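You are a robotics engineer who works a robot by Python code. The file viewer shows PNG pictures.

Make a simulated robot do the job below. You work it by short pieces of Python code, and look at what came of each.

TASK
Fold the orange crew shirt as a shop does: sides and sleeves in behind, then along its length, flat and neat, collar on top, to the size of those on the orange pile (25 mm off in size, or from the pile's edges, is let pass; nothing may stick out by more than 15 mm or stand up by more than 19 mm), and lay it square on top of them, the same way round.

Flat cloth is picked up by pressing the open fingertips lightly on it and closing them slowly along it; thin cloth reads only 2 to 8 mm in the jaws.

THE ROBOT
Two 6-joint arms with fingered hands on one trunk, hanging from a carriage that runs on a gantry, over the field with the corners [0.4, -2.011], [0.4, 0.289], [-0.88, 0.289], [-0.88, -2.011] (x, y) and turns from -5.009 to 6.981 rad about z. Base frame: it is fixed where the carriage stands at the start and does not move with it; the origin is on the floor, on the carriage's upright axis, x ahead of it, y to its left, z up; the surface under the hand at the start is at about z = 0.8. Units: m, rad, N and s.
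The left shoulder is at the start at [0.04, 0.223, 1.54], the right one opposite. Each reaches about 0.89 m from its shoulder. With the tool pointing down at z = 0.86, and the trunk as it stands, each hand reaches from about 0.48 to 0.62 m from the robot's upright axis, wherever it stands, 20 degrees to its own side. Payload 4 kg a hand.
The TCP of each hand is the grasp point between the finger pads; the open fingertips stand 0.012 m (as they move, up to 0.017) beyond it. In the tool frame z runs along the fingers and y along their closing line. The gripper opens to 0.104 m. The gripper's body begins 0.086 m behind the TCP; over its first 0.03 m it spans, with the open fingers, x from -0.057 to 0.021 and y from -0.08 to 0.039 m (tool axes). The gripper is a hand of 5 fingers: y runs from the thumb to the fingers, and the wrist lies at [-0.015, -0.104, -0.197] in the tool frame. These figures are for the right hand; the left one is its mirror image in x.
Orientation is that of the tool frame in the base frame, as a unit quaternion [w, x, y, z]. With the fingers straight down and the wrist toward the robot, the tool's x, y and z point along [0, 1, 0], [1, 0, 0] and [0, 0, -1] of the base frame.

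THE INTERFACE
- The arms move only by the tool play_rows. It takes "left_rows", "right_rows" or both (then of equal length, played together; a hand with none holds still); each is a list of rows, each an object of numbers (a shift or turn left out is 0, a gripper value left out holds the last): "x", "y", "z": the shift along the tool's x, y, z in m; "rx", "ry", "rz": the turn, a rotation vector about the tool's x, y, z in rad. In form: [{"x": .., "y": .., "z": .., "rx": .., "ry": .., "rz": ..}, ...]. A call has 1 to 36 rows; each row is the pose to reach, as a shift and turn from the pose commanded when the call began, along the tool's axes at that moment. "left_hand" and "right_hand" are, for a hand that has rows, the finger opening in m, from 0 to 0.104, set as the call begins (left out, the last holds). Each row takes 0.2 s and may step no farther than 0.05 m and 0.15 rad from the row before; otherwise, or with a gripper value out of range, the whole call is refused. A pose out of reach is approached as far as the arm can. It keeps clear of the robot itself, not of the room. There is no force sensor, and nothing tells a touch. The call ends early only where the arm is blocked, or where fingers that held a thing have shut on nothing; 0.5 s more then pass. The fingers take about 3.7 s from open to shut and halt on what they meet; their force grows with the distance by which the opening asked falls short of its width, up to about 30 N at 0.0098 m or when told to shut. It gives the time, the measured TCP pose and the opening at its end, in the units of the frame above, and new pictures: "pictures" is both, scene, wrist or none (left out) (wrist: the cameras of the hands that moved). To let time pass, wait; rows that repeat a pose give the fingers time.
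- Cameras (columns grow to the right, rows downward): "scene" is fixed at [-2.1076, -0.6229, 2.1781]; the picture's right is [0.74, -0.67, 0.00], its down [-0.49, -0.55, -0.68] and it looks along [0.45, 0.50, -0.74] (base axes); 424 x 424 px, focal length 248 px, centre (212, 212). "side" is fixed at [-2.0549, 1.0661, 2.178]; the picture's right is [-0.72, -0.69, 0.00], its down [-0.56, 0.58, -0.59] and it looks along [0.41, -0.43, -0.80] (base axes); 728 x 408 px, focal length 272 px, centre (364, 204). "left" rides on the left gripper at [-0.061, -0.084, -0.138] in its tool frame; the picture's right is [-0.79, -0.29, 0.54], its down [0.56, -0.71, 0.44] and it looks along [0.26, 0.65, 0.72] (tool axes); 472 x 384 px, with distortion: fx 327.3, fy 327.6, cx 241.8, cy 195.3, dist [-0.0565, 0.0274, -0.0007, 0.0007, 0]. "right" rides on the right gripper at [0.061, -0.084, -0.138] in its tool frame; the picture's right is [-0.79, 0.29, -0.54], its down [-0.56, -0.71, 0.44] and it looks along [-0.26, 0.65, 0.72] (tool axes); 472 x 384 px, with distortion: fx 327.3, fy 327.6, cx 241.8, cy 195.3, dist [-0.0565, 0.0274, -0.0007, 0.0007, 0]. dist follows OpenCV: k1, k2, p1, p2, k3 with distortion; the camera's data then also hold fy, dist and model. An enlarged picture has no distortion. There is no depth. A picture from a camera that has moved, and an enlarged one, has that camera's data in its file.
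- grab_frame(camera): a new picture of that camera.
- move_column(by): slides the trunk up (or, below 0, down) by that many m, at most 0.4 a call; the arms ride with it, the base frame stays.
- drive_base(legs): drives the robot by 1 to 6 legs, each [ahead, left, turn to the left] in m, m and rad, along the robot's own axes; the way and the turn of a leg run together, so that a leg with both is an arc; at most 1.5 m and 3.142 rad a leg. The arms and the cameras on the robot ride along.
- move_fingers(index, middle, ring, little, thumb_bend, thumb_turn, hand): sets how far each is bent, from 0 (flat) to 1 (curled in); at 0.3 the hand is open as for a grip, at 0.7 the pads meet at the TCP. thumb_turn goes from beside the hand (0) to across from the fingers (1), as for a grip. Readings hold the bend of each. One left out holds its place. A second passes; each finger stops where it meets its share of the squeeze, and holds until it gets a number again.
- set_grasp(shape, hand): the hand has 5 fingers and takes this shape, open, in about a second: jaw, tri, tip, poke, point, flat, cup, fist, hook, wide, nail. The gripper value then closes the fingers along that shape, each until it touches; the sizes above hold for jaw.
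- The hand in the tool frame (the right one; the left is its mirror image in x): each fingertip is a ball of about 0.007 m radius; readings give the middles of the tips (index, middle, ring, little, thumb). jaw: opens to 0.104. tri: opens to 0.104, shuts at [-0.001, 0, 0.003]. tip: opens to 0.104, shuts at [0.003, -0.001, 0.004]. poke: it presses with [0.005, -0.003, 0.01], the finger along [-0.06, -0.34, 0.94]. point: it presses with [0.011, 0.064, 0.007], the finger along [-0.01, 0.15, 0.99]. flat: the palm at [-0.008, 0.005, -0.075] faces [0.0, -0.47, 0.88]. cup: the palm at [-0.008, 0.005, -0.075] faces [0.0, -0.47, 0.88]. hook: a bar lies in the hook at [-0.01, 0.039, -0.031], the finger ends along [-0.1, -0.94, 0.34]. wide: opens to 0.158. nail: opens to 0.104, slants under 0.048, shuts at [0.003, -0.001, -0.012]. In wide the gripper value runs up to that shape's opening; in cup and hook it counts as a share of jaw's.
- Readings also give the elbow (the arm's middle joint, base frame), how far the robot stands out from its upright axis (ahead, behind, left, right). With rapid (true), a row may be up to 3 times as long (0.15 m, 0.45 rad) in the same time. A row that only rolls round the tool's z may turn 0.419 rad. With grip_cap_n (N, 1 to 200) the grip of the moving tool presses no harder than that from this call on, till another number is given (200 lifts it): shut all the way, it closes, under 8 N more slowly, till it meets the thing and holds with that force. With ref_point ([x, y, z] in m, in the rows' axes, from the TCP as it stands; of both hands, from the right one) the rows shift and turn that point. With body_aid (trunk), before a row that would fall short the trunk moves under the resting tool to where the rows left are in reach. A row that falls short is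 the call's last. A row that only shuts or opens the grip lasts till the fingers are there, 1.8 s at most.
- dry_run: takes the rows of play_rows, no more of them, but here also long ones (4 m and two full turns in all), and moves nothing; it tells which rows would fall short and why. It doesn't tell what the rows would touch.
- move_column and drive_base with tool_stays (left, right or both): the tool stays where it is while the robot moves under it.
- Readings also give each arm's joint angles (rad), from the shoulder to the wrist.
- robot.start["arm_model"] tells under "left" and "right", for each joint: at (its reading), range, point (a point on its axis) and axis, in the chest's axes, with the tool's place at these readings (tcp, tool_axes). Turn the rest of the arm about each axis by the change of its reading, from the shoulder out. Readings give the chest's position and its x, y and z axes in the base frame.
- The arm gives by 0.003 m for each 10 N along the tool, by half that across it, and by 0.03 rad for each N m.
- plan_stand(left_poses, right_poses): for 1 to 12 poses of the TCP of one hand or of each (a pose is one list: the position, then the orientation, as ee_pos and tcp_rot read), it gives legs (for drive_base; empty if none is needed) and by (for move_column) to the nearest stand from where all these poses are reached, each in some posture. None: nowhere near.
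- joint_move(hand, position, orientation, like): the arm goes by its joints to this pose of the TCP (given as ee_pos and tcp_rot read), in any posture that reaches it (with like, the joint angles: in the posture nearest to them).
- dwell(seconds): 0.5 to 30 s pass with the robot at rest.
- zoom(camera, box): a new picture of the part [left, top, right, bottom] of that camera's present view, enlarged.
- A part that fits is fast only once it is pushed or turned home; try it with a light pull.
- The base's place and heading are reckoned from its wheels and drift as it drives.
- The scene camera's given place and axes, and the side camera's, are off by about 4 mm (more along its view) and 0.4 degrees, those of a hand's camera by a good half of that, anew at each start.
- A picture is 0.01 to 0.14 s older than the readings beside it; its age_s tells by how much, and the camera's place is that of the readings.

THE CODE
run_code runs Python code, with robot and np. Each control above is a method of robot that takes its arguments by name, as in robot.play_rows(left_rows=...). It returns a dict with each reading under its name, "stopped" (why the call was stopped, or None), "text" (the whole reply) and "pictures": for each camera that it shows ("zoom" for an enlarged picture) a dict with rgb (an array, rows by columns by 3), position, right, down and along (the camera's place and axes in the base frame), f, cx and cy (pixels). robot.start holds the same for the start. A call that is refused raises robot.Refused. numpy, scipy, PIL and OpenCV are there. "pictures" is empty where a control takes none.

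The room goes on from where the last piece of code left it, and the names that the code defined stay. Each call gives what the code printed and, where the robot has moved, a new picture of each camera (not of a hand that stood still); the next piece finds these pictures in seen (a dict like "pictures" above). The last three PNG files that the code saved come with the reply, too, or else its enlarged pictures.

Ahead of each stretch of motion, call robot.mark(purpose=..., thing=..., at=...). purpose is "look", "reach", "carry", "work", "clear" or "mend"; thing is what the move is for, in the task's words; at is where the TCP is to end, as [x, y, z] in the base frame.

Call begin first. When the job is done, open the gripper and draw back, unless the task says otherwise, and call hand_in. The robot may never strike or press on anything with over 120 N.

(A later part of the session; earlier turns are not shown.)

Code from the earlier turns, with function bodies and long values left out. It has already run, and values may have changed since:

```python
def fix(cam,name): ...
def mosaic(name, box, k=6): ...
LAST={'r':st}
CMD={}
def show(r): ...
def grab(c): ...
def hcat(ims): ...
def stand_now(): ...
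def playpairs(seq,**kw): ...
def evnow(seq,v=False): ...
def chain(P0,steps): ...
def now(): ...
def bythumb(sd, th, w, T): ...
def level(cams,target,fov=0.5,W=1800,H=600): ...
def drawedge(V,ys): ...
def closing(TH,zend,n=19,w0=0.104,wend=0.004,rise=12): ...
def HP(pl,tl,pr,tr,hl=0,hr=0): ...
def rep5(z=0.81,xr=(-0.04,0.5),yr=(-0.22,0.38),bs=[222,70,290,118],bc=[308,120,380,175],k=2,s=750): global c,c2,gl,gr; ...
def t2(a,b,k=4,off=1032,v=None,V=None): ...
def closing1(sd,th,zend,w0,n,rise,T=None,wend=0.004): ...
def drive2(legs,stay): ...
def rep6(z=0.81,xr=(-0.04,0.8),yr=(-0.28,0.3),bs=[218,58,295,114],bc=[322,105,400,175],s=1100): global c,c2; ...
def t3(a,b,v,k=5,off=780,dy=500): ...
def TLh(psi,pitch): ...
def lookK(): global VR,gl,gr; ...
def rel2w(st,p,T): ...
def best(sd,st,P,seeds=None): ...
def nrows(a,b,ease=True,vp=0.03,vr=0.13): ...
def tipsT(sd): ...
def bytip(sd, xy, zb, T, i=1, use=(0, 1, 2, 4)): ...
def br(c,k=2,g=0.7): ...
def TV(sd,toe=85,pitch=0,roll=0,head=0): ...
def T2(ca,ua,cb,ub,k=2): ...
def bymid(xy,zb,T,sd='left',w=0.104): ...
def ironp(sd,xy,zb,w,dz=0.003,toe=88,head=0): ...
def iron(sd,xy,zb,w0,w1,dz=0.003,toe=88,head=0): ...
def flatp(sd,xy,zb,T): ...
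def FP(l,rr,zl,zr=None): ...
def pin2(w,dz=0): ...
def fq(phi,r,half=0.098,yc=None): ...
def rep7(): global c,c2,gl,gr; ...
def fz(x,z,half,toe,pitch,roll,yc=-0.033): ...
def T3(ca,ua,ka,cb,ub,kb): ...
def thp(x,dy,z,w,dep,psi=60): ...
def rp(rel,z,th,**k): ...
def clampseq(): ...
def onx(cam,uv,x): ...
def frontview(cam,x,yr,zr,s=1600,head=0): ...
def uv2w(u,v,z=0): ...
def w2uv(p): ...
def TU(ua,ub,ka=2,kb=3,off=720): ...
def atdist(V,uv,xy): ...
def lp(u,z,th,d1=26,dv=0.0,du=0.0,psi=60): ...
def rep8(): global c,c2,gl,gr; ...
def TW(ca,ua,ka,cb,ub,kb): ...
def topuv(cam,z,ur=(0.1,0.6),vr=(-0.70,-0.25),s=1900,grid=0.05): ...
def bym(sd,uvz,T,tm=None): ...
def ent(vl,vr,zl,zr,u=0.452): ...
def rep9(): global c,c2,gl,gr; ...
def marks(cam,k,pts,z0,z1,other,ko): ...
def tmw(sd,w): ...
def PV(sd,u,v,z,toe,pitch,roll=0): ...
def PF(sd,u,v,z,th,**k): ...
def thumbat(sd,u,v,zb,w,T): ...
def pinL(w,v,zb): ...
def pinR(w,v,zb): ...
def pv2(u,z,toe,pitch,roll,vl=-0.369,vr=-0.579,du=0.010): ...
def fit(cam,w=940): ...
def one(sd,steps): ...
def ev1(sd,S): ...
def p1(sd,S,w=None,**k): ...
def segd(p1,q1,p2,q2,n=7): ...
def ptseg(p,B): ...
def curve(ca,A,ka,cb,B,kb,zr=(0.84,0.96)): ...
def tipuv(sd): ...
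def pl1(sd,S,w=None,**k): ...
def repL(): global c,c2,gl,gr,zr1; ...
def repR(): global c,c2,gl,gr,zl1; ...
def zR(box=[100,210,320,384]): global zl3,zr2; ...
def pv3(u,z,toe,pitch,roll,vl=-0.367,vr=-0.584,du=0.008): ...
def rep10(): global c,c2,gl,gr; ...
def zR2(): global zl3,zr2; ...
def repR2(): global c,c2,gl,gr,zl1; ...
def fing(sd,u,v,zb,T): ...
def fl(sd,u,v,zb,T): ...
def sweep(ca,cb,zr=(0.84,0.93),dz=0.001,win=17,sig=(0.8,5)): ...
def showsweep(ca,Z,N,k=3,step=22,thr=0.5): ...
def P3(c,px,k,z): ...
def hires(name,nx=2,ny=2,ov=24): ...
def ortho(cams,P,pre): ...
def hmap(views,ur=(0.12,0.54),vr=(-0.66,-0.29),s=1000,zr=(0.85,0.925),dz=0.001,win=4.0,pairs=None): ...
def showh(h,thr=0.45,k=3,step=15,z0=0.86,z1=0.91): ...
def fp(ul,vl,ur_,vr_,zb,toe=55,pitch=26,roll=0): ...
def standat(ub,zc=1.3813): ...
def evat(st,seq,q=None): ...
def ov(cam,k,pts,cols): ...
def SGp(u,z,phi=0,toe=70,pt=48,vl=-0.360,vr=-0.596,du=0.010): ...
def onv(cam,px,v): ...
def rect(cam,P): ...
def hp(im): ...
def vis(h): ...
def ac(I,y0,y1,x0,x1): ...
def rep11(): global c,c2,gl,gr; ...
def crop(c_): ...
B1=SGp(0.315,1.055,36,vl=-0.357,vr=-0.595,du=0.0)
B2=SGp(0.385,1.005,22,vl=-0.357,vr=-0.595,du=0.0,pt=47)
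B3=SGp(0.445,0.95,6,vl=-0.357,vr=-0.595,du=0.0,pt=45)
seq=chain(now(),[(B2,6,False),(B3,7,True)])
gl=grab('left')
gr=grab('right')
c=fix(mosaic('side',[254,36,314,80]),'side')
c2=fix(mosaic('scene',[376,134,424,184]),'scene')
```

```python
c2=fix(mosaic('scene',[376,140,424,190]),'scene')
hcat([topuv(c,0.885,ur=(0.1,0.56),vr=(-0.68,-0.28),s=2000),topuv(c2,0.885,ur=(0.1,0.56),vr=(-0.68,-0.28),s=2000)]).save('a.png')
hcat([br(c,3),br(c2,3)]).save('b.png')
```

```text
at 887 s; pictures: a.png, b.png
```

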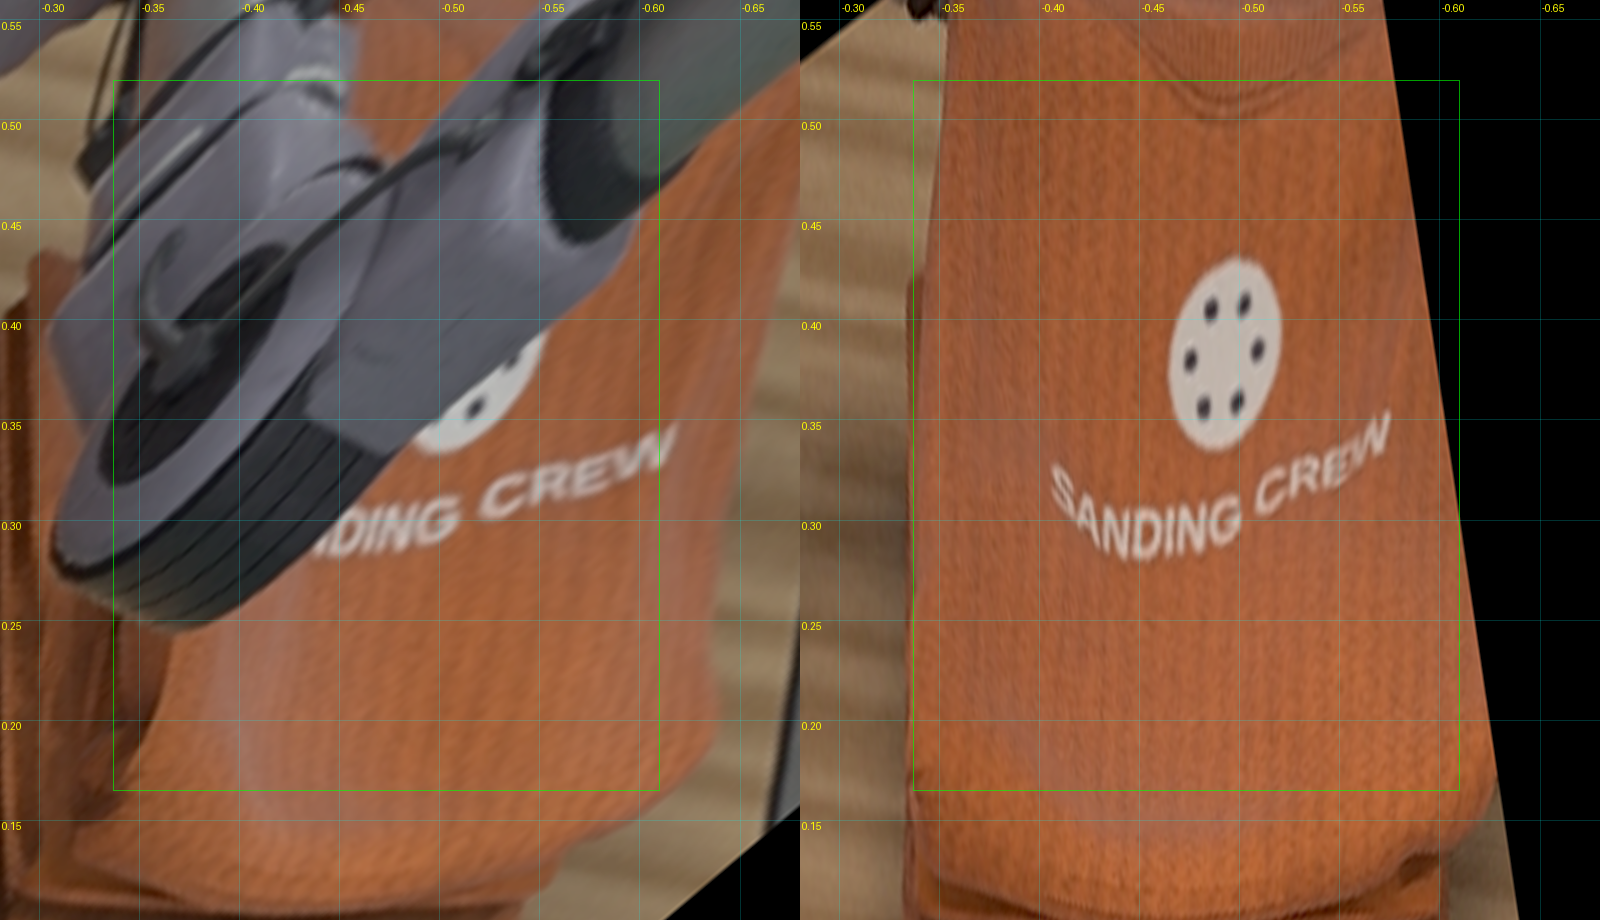

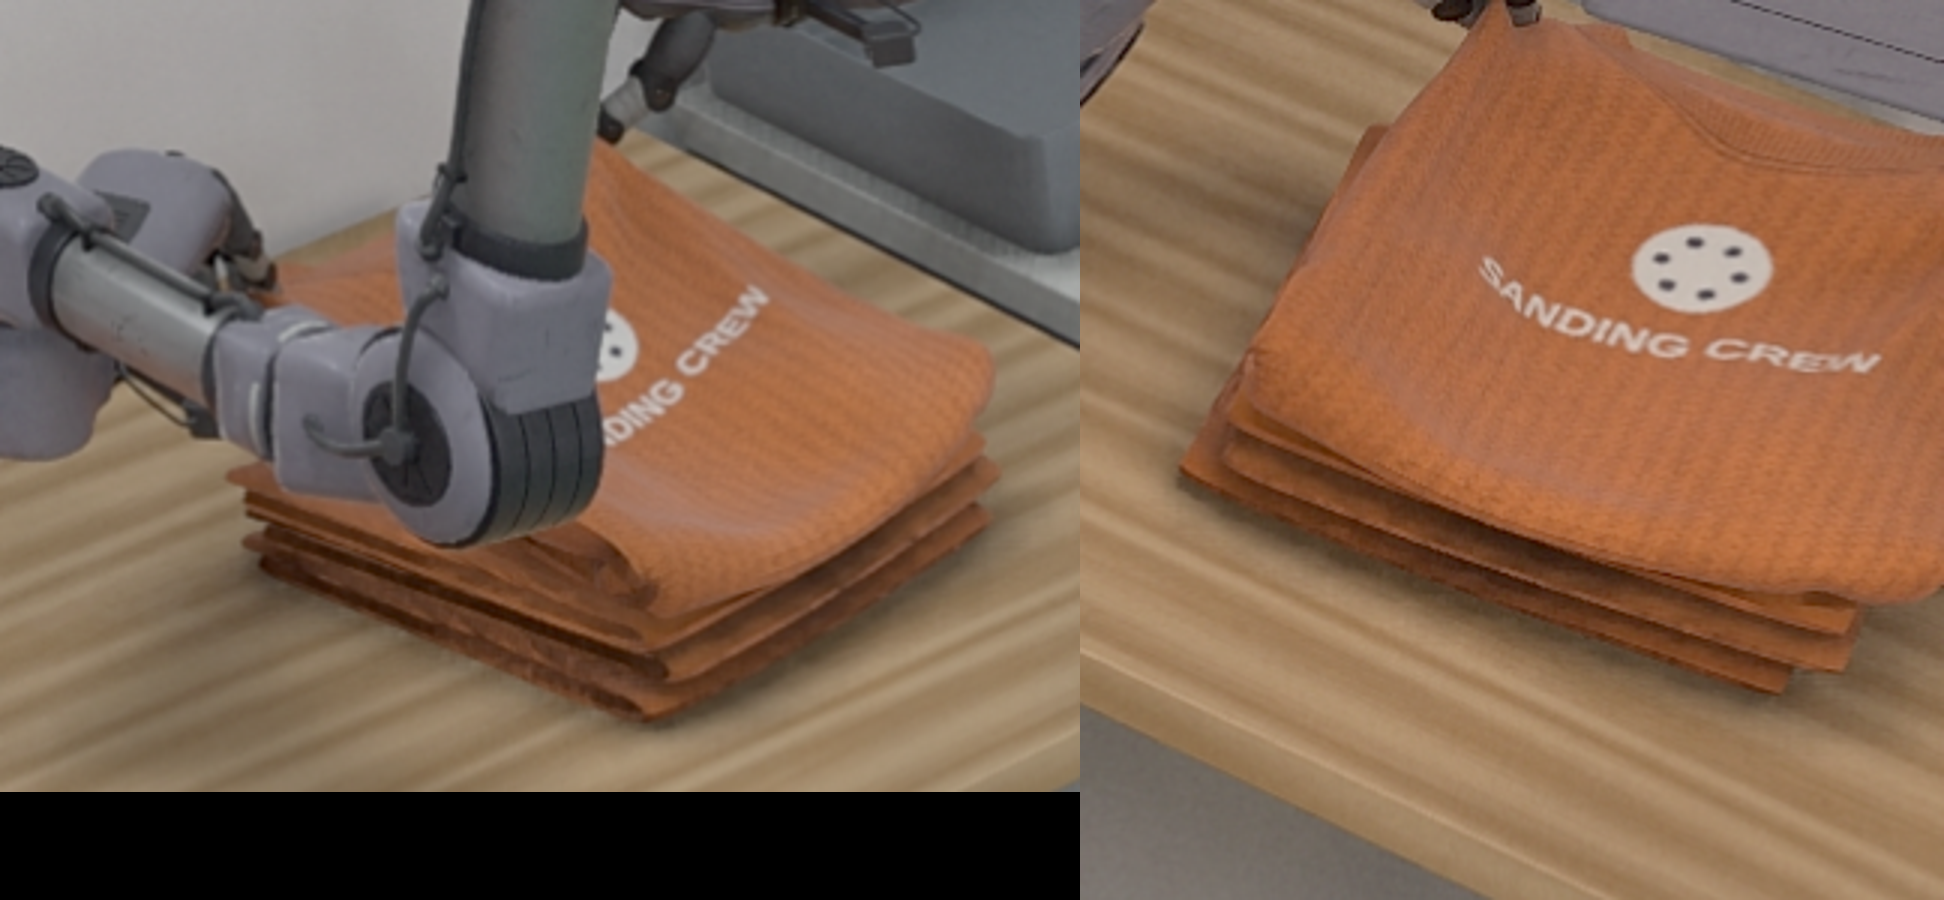

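```python
import inspect, linecache
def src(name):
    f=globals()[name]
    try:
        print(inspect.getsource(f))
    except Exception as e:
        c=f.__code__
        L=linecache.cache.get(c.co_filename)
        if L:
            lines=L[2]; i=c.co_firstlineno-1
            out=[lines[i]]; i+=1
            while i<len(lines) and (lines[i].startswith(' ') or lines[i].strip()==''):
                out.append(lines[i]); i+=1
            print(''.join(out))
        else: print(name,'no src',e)
for n in ['SGp','PV','Troll','chain','playpairs','play','evnow','now','thumbat','bythumb','fl','fp','tipuv','grab','zm','br','hires','hmap','showh','topuv','onz','onv','proj','rep11','show','sync']:
    src(n)
```

```text
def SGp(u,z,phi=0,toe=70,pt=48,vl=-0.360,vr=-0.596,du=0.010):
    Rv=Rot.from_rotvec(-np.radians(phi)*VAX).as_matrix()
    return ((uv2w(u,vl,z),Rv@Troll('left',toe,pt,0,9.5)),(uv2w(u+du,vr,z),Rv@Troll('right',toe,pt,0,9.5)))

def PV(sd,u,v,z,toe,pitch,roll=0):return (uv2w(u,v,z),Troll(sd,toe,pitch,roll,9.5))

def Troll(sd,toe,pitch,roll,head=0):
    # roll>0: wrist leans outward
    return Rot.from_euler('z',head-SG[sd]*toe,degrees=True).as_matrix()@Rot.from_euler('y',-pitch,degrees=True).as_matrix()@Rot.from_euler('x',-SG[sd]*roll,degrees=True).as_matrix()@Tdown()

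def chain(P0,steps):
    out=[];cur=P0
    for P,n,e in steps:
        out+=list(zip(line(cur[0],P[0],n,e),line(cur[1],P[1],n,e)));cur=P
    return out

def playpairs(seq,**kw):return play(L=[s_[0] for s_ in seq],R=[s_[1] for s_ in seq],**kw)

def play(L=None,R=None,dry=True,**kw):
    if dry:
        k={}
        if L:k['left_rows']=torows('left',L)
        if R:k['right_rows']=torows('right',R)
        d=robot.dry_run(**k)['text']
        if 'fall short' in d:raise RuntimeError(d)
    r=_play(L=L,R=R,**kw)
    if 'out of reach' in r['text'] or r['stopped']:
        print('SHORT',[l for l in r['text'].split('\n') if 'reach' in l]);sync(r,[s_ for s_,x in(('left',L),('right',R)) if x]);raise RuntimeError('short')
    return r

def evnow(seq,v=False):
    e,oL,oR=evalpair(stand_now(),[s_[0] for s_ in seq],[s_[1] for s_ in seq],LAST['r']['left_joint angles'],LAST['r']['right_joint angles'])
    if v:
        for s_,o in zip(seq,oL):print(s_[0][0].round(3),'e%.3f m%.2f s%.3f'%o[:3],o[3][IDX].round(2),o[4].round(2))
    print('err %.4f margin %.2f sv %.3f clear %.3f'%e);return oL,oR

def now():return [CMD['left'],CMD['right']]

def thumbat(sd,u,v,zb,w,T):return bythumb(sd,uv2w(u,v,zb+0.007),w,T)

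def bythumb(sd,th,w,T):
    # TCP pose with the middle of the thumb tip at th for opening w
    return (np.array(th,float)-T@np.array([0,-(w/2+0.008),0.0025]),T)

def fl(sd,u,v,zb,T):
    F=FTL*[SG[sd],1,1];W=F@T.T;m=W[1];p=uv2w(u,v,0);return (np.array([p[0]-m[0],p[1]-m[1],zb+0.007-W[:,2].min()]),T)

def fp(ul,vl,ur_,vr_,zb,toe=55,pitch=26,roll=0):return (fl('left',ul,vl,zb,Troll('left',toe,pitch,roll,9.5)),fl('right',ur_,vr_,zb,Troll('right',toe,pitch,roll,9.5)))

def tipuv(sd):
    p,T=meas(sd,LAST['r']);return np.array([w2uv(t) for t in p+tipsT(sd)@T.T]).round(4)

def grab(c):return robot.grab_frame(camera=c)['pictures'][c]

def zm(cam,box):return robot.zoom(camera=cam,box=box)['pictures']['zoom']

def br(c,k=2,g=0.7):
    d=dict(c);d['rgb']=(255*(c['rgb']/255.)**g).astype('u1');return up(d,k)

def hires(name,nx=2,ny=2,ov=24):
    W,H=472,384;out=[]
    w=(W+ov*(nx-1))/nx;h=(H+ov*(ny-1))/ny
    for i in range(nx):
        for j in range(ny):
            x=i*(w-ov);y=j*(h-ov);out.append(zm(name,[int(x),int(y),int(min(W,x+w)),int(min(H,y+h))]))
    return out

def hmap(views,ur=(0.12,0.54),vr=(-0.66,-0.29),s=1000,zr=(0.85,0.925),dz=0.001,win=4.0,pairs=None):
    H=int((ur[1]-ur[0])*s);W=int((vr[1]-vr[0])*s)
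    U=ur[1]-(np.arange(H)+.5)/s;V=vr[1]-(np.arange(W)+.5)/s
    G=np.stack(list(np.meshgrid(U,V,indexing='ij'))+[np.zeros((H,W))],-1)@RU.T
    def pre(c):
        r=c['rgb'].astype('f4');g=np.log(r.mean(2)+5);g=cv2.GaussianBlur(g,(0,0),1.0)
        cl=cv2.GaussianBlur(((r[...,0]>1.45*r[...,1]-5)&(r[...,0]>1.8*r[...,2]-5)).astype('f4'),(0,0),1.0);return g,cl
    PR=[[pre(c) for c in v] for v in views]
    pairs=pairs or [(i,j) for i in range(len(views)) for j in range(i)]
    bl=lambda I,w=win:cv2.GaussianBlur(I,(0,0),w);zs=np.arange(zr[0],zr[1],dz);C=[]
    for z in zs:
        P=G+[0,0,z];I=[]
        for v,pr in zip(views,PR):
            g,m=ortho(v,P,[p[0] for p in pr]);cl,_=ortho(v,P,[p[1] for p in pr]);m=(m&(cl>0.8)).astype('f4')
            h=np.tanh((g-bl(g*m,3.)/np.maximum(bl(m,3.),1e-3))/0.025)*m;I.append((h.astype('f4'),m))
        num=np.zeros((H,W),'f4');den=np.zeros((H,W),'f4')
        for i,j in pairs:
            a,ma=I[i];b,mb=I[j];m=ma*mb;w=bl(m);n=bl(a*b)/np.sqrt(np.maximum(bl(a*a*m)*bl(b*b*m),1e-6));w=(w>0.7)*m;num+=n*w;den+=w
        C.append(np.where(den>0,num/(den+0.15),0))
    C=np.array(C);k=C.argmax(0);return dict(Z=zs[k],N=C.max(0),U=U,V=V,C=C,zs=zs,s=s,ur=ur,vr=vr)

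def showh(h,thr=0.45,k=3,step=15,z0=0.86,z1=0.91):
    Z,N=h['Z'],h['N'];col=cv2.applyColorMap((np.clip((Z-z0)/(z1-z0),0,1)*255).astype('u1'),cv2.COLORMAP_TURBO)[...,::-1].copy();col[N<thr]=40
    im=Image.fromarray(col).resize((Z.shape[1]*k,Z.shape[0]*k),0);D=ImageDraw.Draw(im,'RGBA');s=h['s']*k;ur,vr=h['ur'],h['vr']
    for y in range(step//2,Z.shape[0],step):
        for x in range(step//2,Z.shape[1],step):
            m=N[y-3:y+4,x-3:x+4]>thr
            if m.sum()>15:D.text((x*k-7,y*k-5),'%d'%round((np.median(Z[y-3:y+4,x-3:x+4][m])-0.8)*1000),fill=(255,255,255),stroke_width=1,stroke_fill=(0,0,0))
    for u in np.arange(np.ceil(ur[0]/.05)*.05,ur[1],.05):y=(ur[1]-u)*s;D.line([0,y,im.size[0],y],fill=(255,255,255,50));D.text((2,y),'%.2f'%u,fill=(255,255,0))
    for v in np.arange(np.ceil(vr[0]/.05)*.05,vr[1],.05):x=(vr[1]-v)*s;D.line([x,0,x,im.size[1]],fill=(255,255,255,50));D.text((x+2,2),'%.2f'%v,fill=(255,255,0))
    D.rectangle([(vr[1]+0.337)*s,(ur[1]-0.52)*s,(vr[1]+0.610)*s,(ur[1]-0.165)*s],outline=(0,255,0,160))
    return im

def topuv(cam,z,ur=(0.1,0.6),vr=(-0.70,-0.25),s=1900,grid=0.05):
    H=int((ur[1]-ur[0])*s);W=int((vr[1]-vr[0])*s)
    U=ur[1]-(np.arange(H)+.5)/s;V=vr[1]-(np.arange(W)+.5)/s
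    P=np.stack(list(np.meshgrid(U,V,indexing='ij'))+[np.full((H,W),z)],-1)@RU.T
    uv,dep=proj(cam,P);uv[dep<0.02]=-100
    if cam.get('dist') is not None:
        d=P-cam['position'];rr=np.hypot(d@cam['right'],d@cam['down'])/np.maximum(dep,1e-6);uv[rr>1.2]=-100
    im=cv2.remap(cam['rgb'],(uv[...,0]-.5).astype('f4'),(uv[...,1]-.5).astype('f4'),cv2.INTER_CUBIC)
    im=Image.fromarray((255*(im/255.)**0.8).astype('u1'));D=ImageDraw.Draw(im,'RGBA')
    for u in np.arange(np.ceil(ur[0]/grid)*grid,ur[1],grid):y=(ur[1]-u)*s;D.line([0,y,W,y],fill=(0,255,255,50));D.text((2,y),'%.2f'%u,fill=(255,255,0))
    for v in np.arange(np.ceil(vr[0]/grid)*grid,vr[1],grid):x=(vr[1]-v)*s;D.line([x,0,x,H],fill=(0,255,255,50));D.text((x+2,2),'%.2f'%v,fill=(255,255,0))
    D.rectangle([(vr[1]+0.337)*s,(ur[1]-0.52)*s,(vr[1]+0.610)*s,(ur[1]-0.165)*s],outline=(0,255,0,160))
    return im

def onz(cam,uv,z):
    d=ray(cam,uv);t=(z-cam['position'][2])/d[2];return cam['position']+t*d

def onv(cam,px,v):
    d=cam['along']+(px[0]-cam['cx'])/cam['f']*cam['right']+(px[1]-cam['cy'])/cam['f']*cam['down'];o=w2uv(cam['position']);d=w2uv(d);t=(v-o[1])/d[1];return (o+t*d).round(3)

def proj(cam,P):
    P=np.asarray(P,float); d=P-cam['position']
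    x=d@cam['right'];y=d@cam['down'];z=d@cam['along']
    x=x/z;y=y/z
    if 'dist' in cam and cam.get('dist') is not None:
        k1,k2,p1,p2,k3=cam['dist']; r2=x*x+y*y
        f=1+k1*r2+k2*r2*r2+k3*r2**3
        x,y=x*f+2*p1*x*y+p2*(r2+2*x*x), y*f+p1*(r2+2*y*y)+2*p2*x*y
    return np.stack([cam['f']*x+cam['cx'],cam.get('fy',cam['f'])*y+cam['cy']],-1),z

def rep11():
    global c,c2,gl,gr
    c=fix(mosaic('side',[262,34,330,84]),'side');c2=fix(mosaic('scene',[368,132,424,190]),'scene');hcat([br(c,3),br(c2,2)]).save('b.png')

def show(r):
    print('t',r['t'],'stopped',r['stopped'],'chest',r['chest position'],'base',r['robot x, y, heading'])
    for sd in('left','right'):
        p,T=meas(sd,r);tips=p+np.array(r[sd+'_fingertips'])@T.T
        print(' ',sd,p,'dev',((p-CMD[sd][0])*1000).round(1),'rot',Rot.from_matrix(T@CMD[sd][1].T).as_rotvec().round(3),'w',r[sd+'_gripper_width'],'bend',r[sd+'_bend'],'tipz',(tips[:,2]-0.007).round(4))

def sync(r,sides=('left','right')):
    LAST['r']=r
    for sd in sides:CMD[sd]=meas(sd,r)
at 887 s; pictures: none, as the robot has not moved
```

```python
rep11()
gl=grab('left');gr=grab('right')
hcat([br(gl,2),br(gr,2)]).save('a.png')
print(tipuv('left'),tipuv('right'))
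show(LAST['r'])
print([w2uv(CMD[s][0]) for s in ('left','right')])
```

```text
[[ 0.4425 -0.366   0.9487]
 [ 0.457  -0.3603  0.9515]
 [ 0.4689 -0.3491  0.9526]
 [ 0.4821 -0.3355  0.963 ]
 [ 0.4438 -0.3525  0.9413]] [[ 0.4412 -0.5854  0.9507]
 [ 0.4562 -0.5913  0.9509]
 [ 0.469  -0.6029  0.9528]
 [ 0.4817 -0.6158  0.9639]
 [ 0.4448 -0.5983  0.9403]]
t 886.3 stopped None chest [0.0106, -0.4784, 1.3814] base [0.0067, -0.4792, 0.157]
  left [ 0.4982 -0.2792  0.9502] dev [ 0.4 -0.5  0.2] rot [ 0.001  0.    -0.002] w 0.0 bend [0.69, 0.7, 0.72, 0.72, 0.69, 1.0] tipz [0.9417 0.9445 0.9456 0.956  0.9343]
  right [ 0.5368 -0.5127  0.9506] dev [-0.3  0.7  0.6] rot [0.003 0.001 0.001] w 0.0 bend [0.69, 0.7, 0.72, 0.72, 0.7, 1.0] tipz [0.9437 0.9439 0.9458 0.9569 0.9333]
[array([ 0.445, -0.357,  0.95 ]), array([ 0.445, -0.595,  0.95 ])]
at 887 s; pictures: b.png, a.png
```

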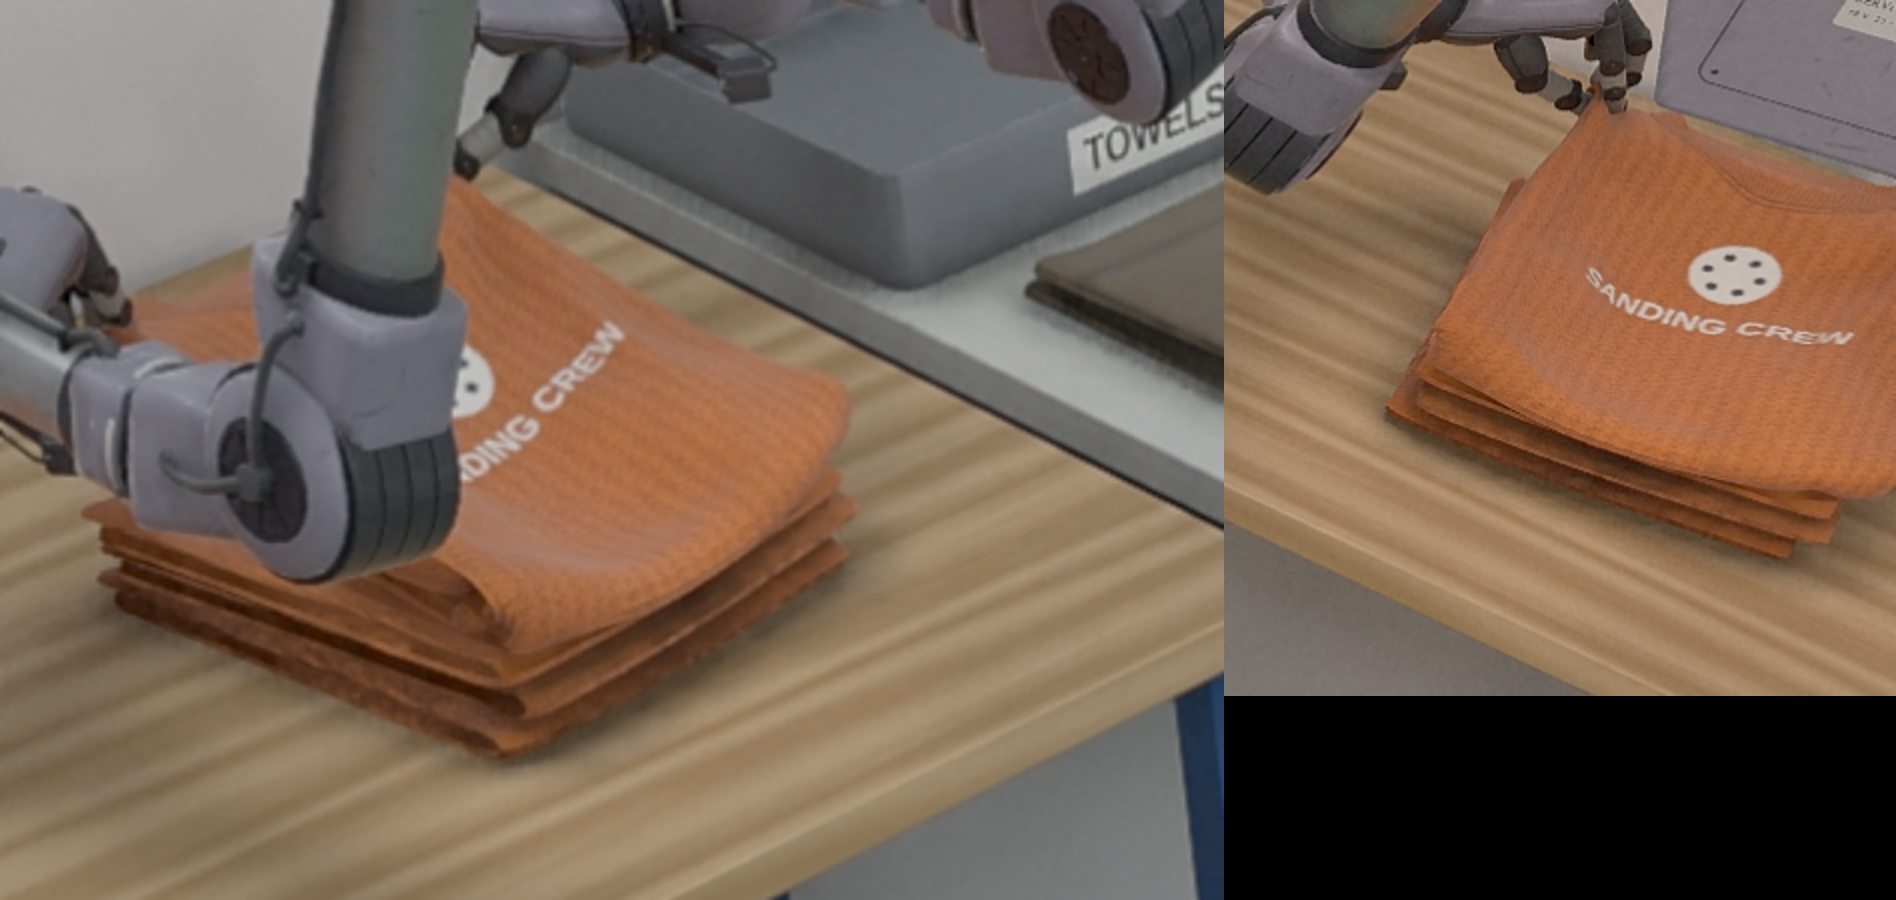

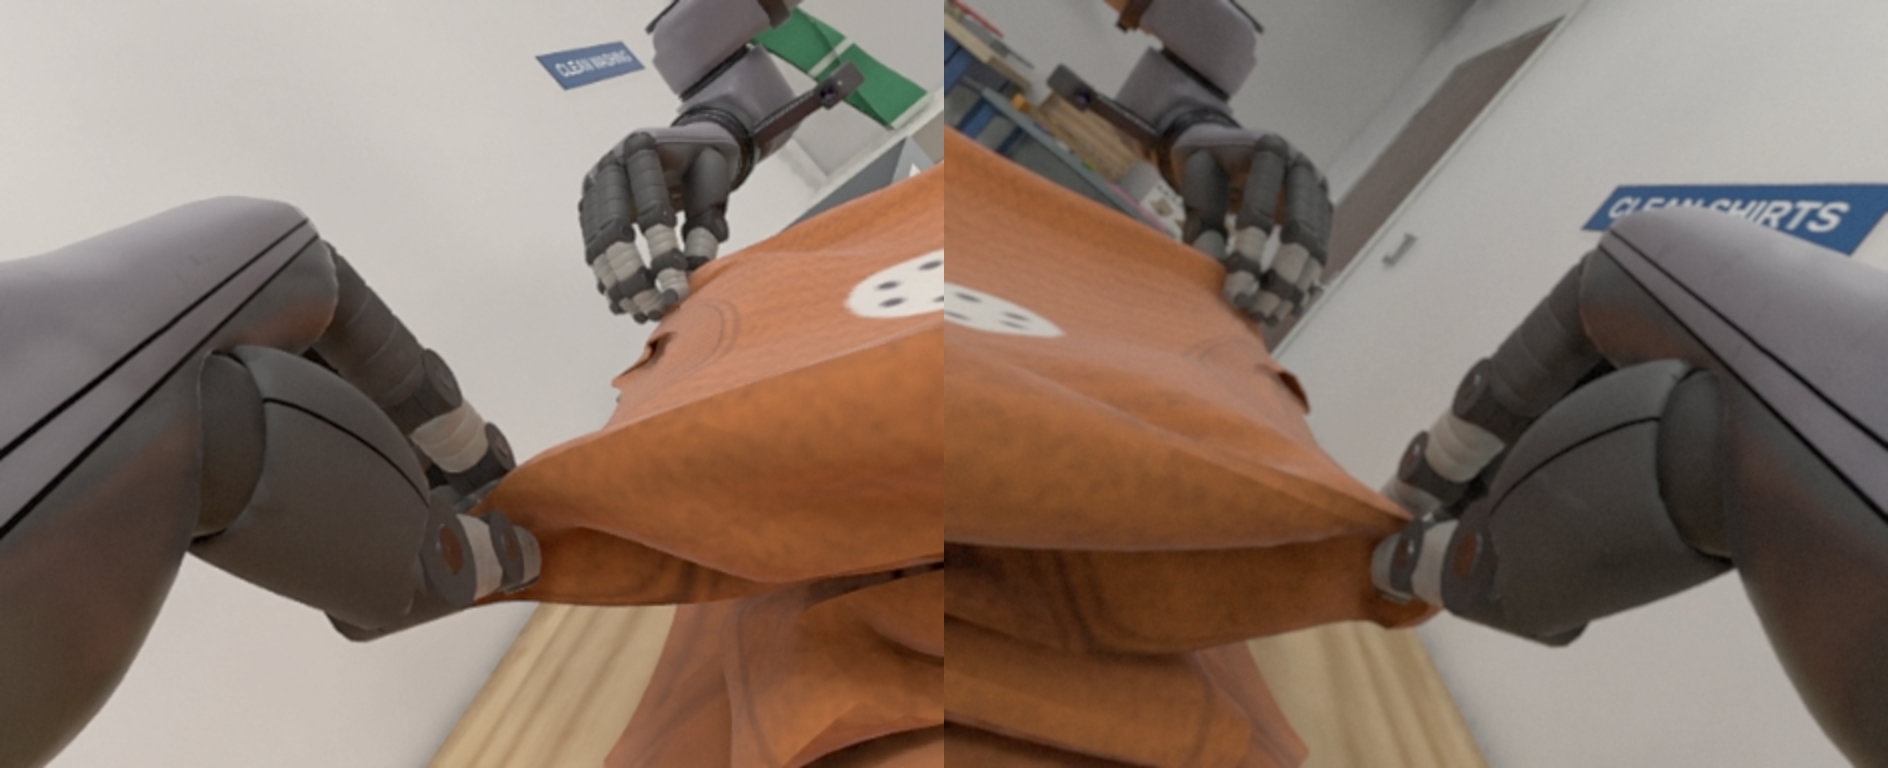

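```python
B4=SGp(0.465,0.897,0,vl=-0.353,vr=-0.591,du=0.0,pt=45)
Bm=SGp(0.458,0.925,3,vl=-0.355,vr=-0.593,du=0.0,pt=45)
seq=chain(now(),[(Bm,3,False),(B4,4,False)])
evnow(seq)
src('line')
```

```text
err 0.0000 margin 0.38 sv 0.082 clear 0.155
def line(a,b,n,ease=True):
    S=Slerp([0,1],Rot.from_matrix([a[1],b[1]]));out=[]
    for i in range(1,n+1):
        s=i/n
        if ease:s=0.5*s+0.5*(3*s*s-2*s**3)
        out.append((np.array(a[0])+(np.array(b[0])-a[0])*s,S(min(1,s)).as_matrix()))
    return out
at 887 s; pictures: none, as the robot has not moved
```

```python
robot.mark(purpose='work',thing='orange crew shirt',at=[float(x) for x in B4[1][0]])
r=playpairs(seq);show(r)
rep11()
gl=grab('left');gr=grab('right')
hcat([br(gl,2),br(gr,2)]).save('a.png')
```

```text
t 888.8 stopped None chest [0.0106, -0.4784, 1.3814] base [0.0067, -0.4792, 0.157]
  left [ 0.5165 -0.2721  0.8974] dev [-0.4 -0.7  0.4] rot [-0.002 -0.002  0.   ] w 0.0 bend [0.69, 0.7, 0.72, 0.72, 0.69, 1.0] tipz [0.8892 0.8905 0.8903 0.8993 0.8817]
  right [ 0.5562 -0.506   0.8976] dev [0.  0.1 0.6] rot [-0.003  0.003  0.004] w 0.0 bend [0.69, 0.7, 0.72, 0.72, 0.7, 1.0] tipz [0.891  0.8897 0.8903 0.9    0.8804]
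t 888.8 stopped None chest [0.0106, -0.4784, 1.3814] base [0.0067, -0.4792, 0.157]
  left [ 0.5165 -0.2721  0.8974] dev [-0.4 -0.7  0.4] rot [-0.002 -0.002  0.   ] w 0.0 bend [0.69, 0.7, 0.72, 0.72, 0.69, 1.0] tipz [0.8892 0.8905 0.8903 0.8993 0.8817]
  right [ 0.5562 -0.506   0.8976] dev [0.  0.1 0.6] rot [-0.003  0.003  0.004] w 0.0 bend [0.69, 0.7, 0.72, 0.72, 0.7, 1.0] tipz [0.891  0.8897 0.8903 0.9    0.8804]
at 889 s; pictures: scene, right, left, side, b.png, a.png
```

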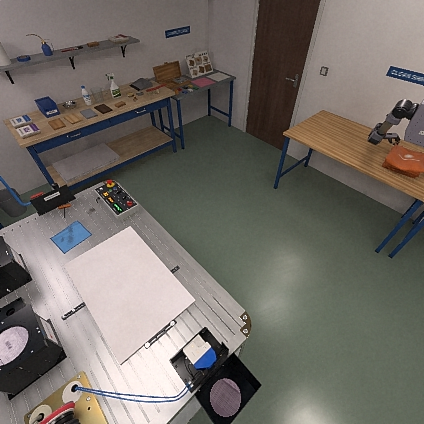

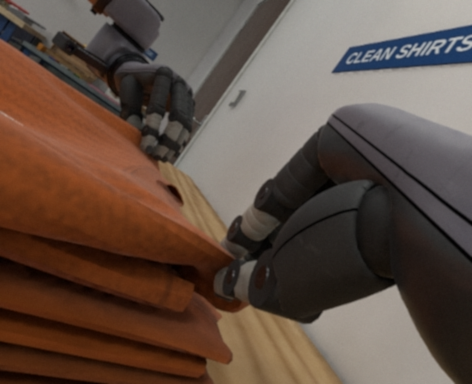

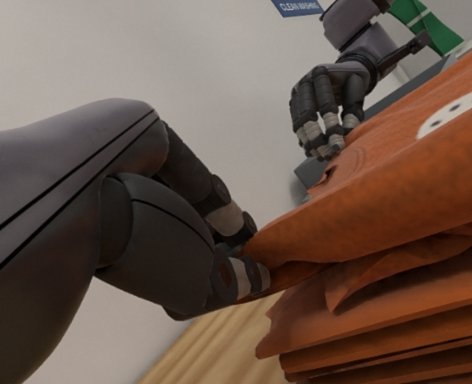

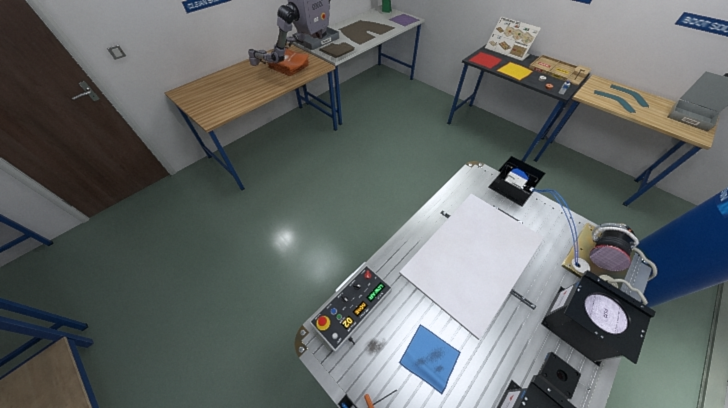

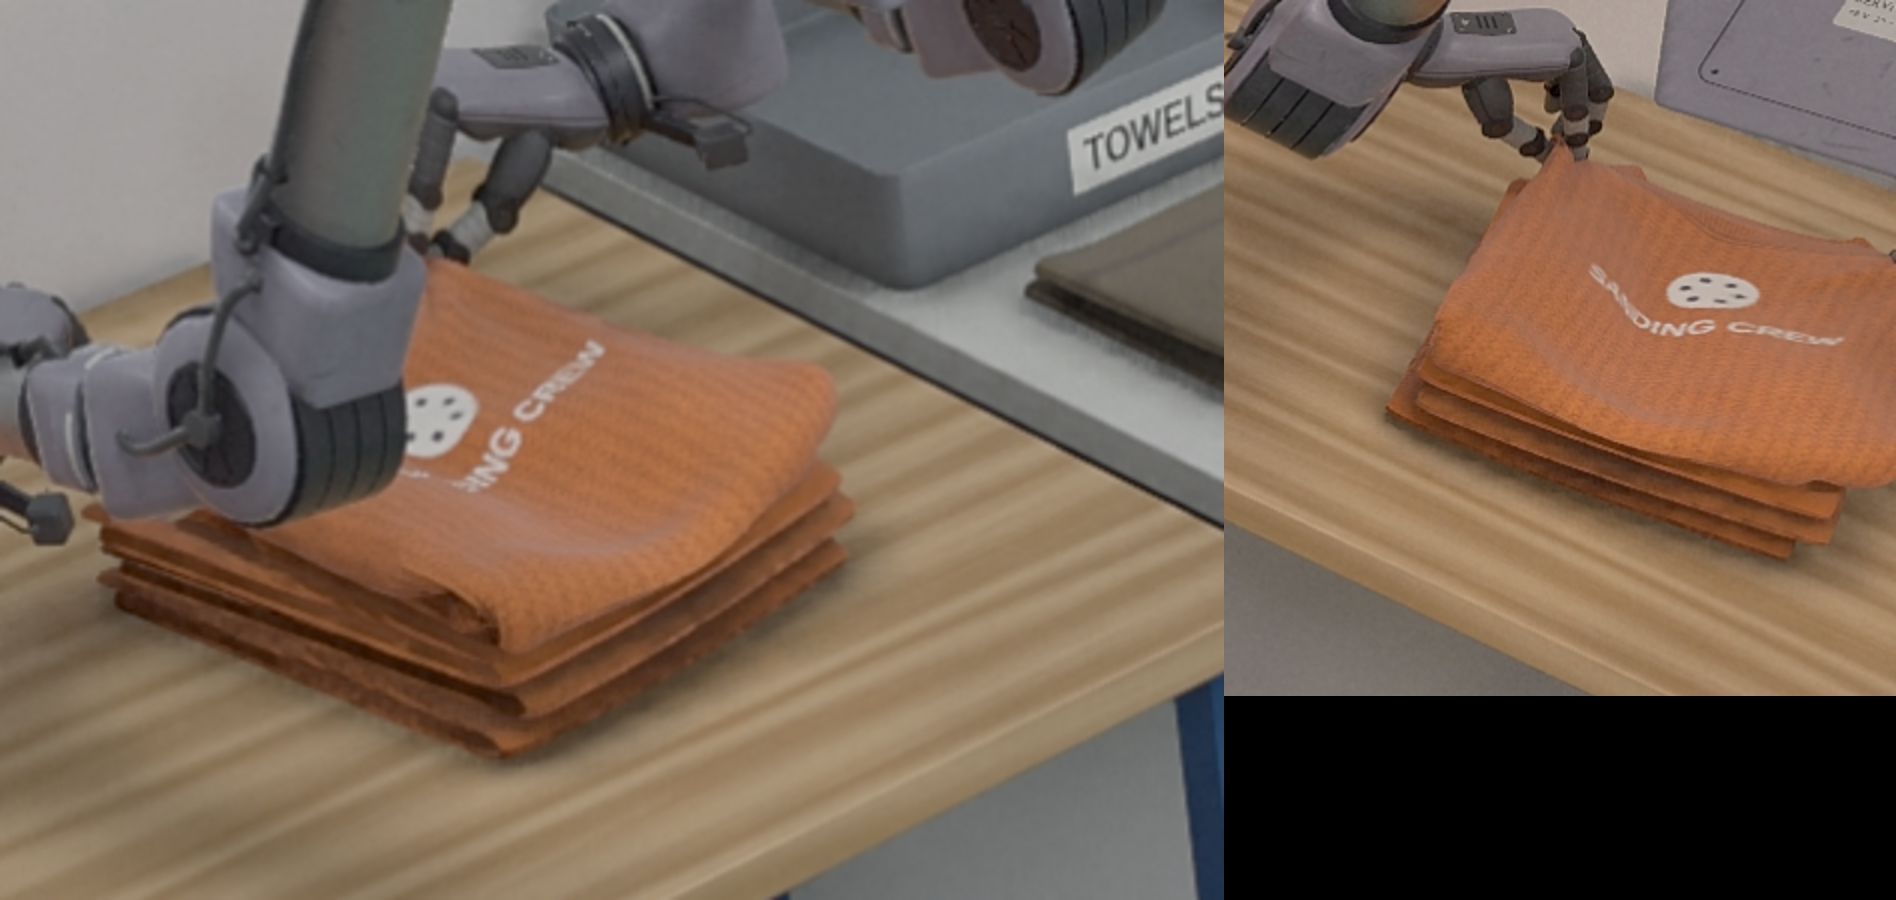

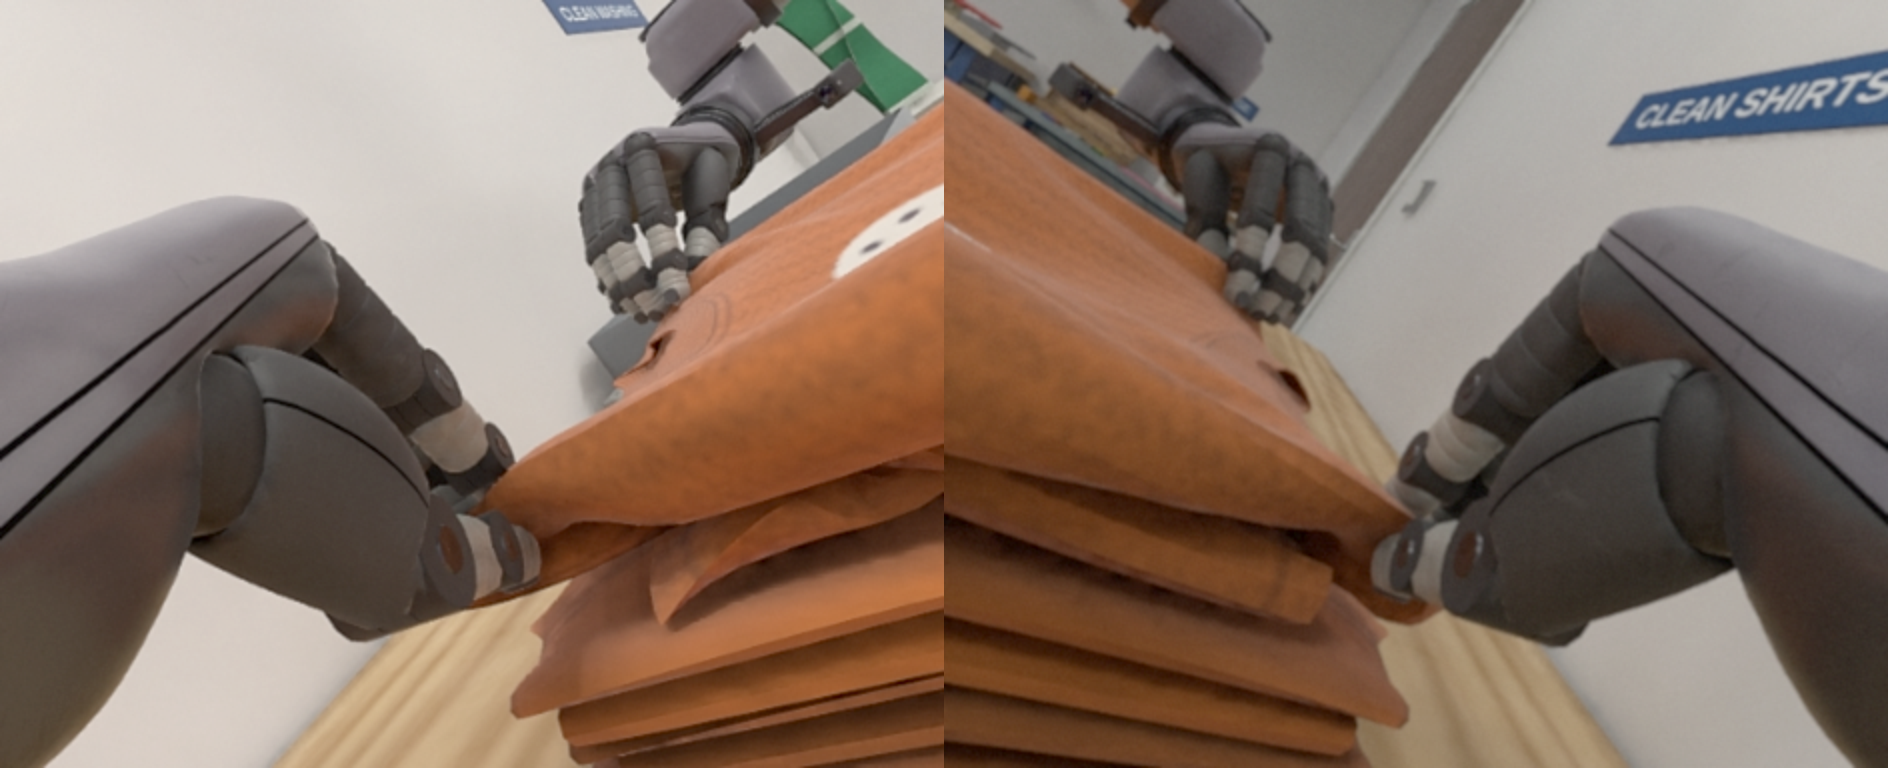

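```python
hcat([topuv(c,0.875),topuv(c2,0.875)]).save('a.png')
hcat([topuv(c,0.895),topuv(c2,0.895)]).save('c.png')
```

```text
at 889 s; pictures: a.png, c.png
```

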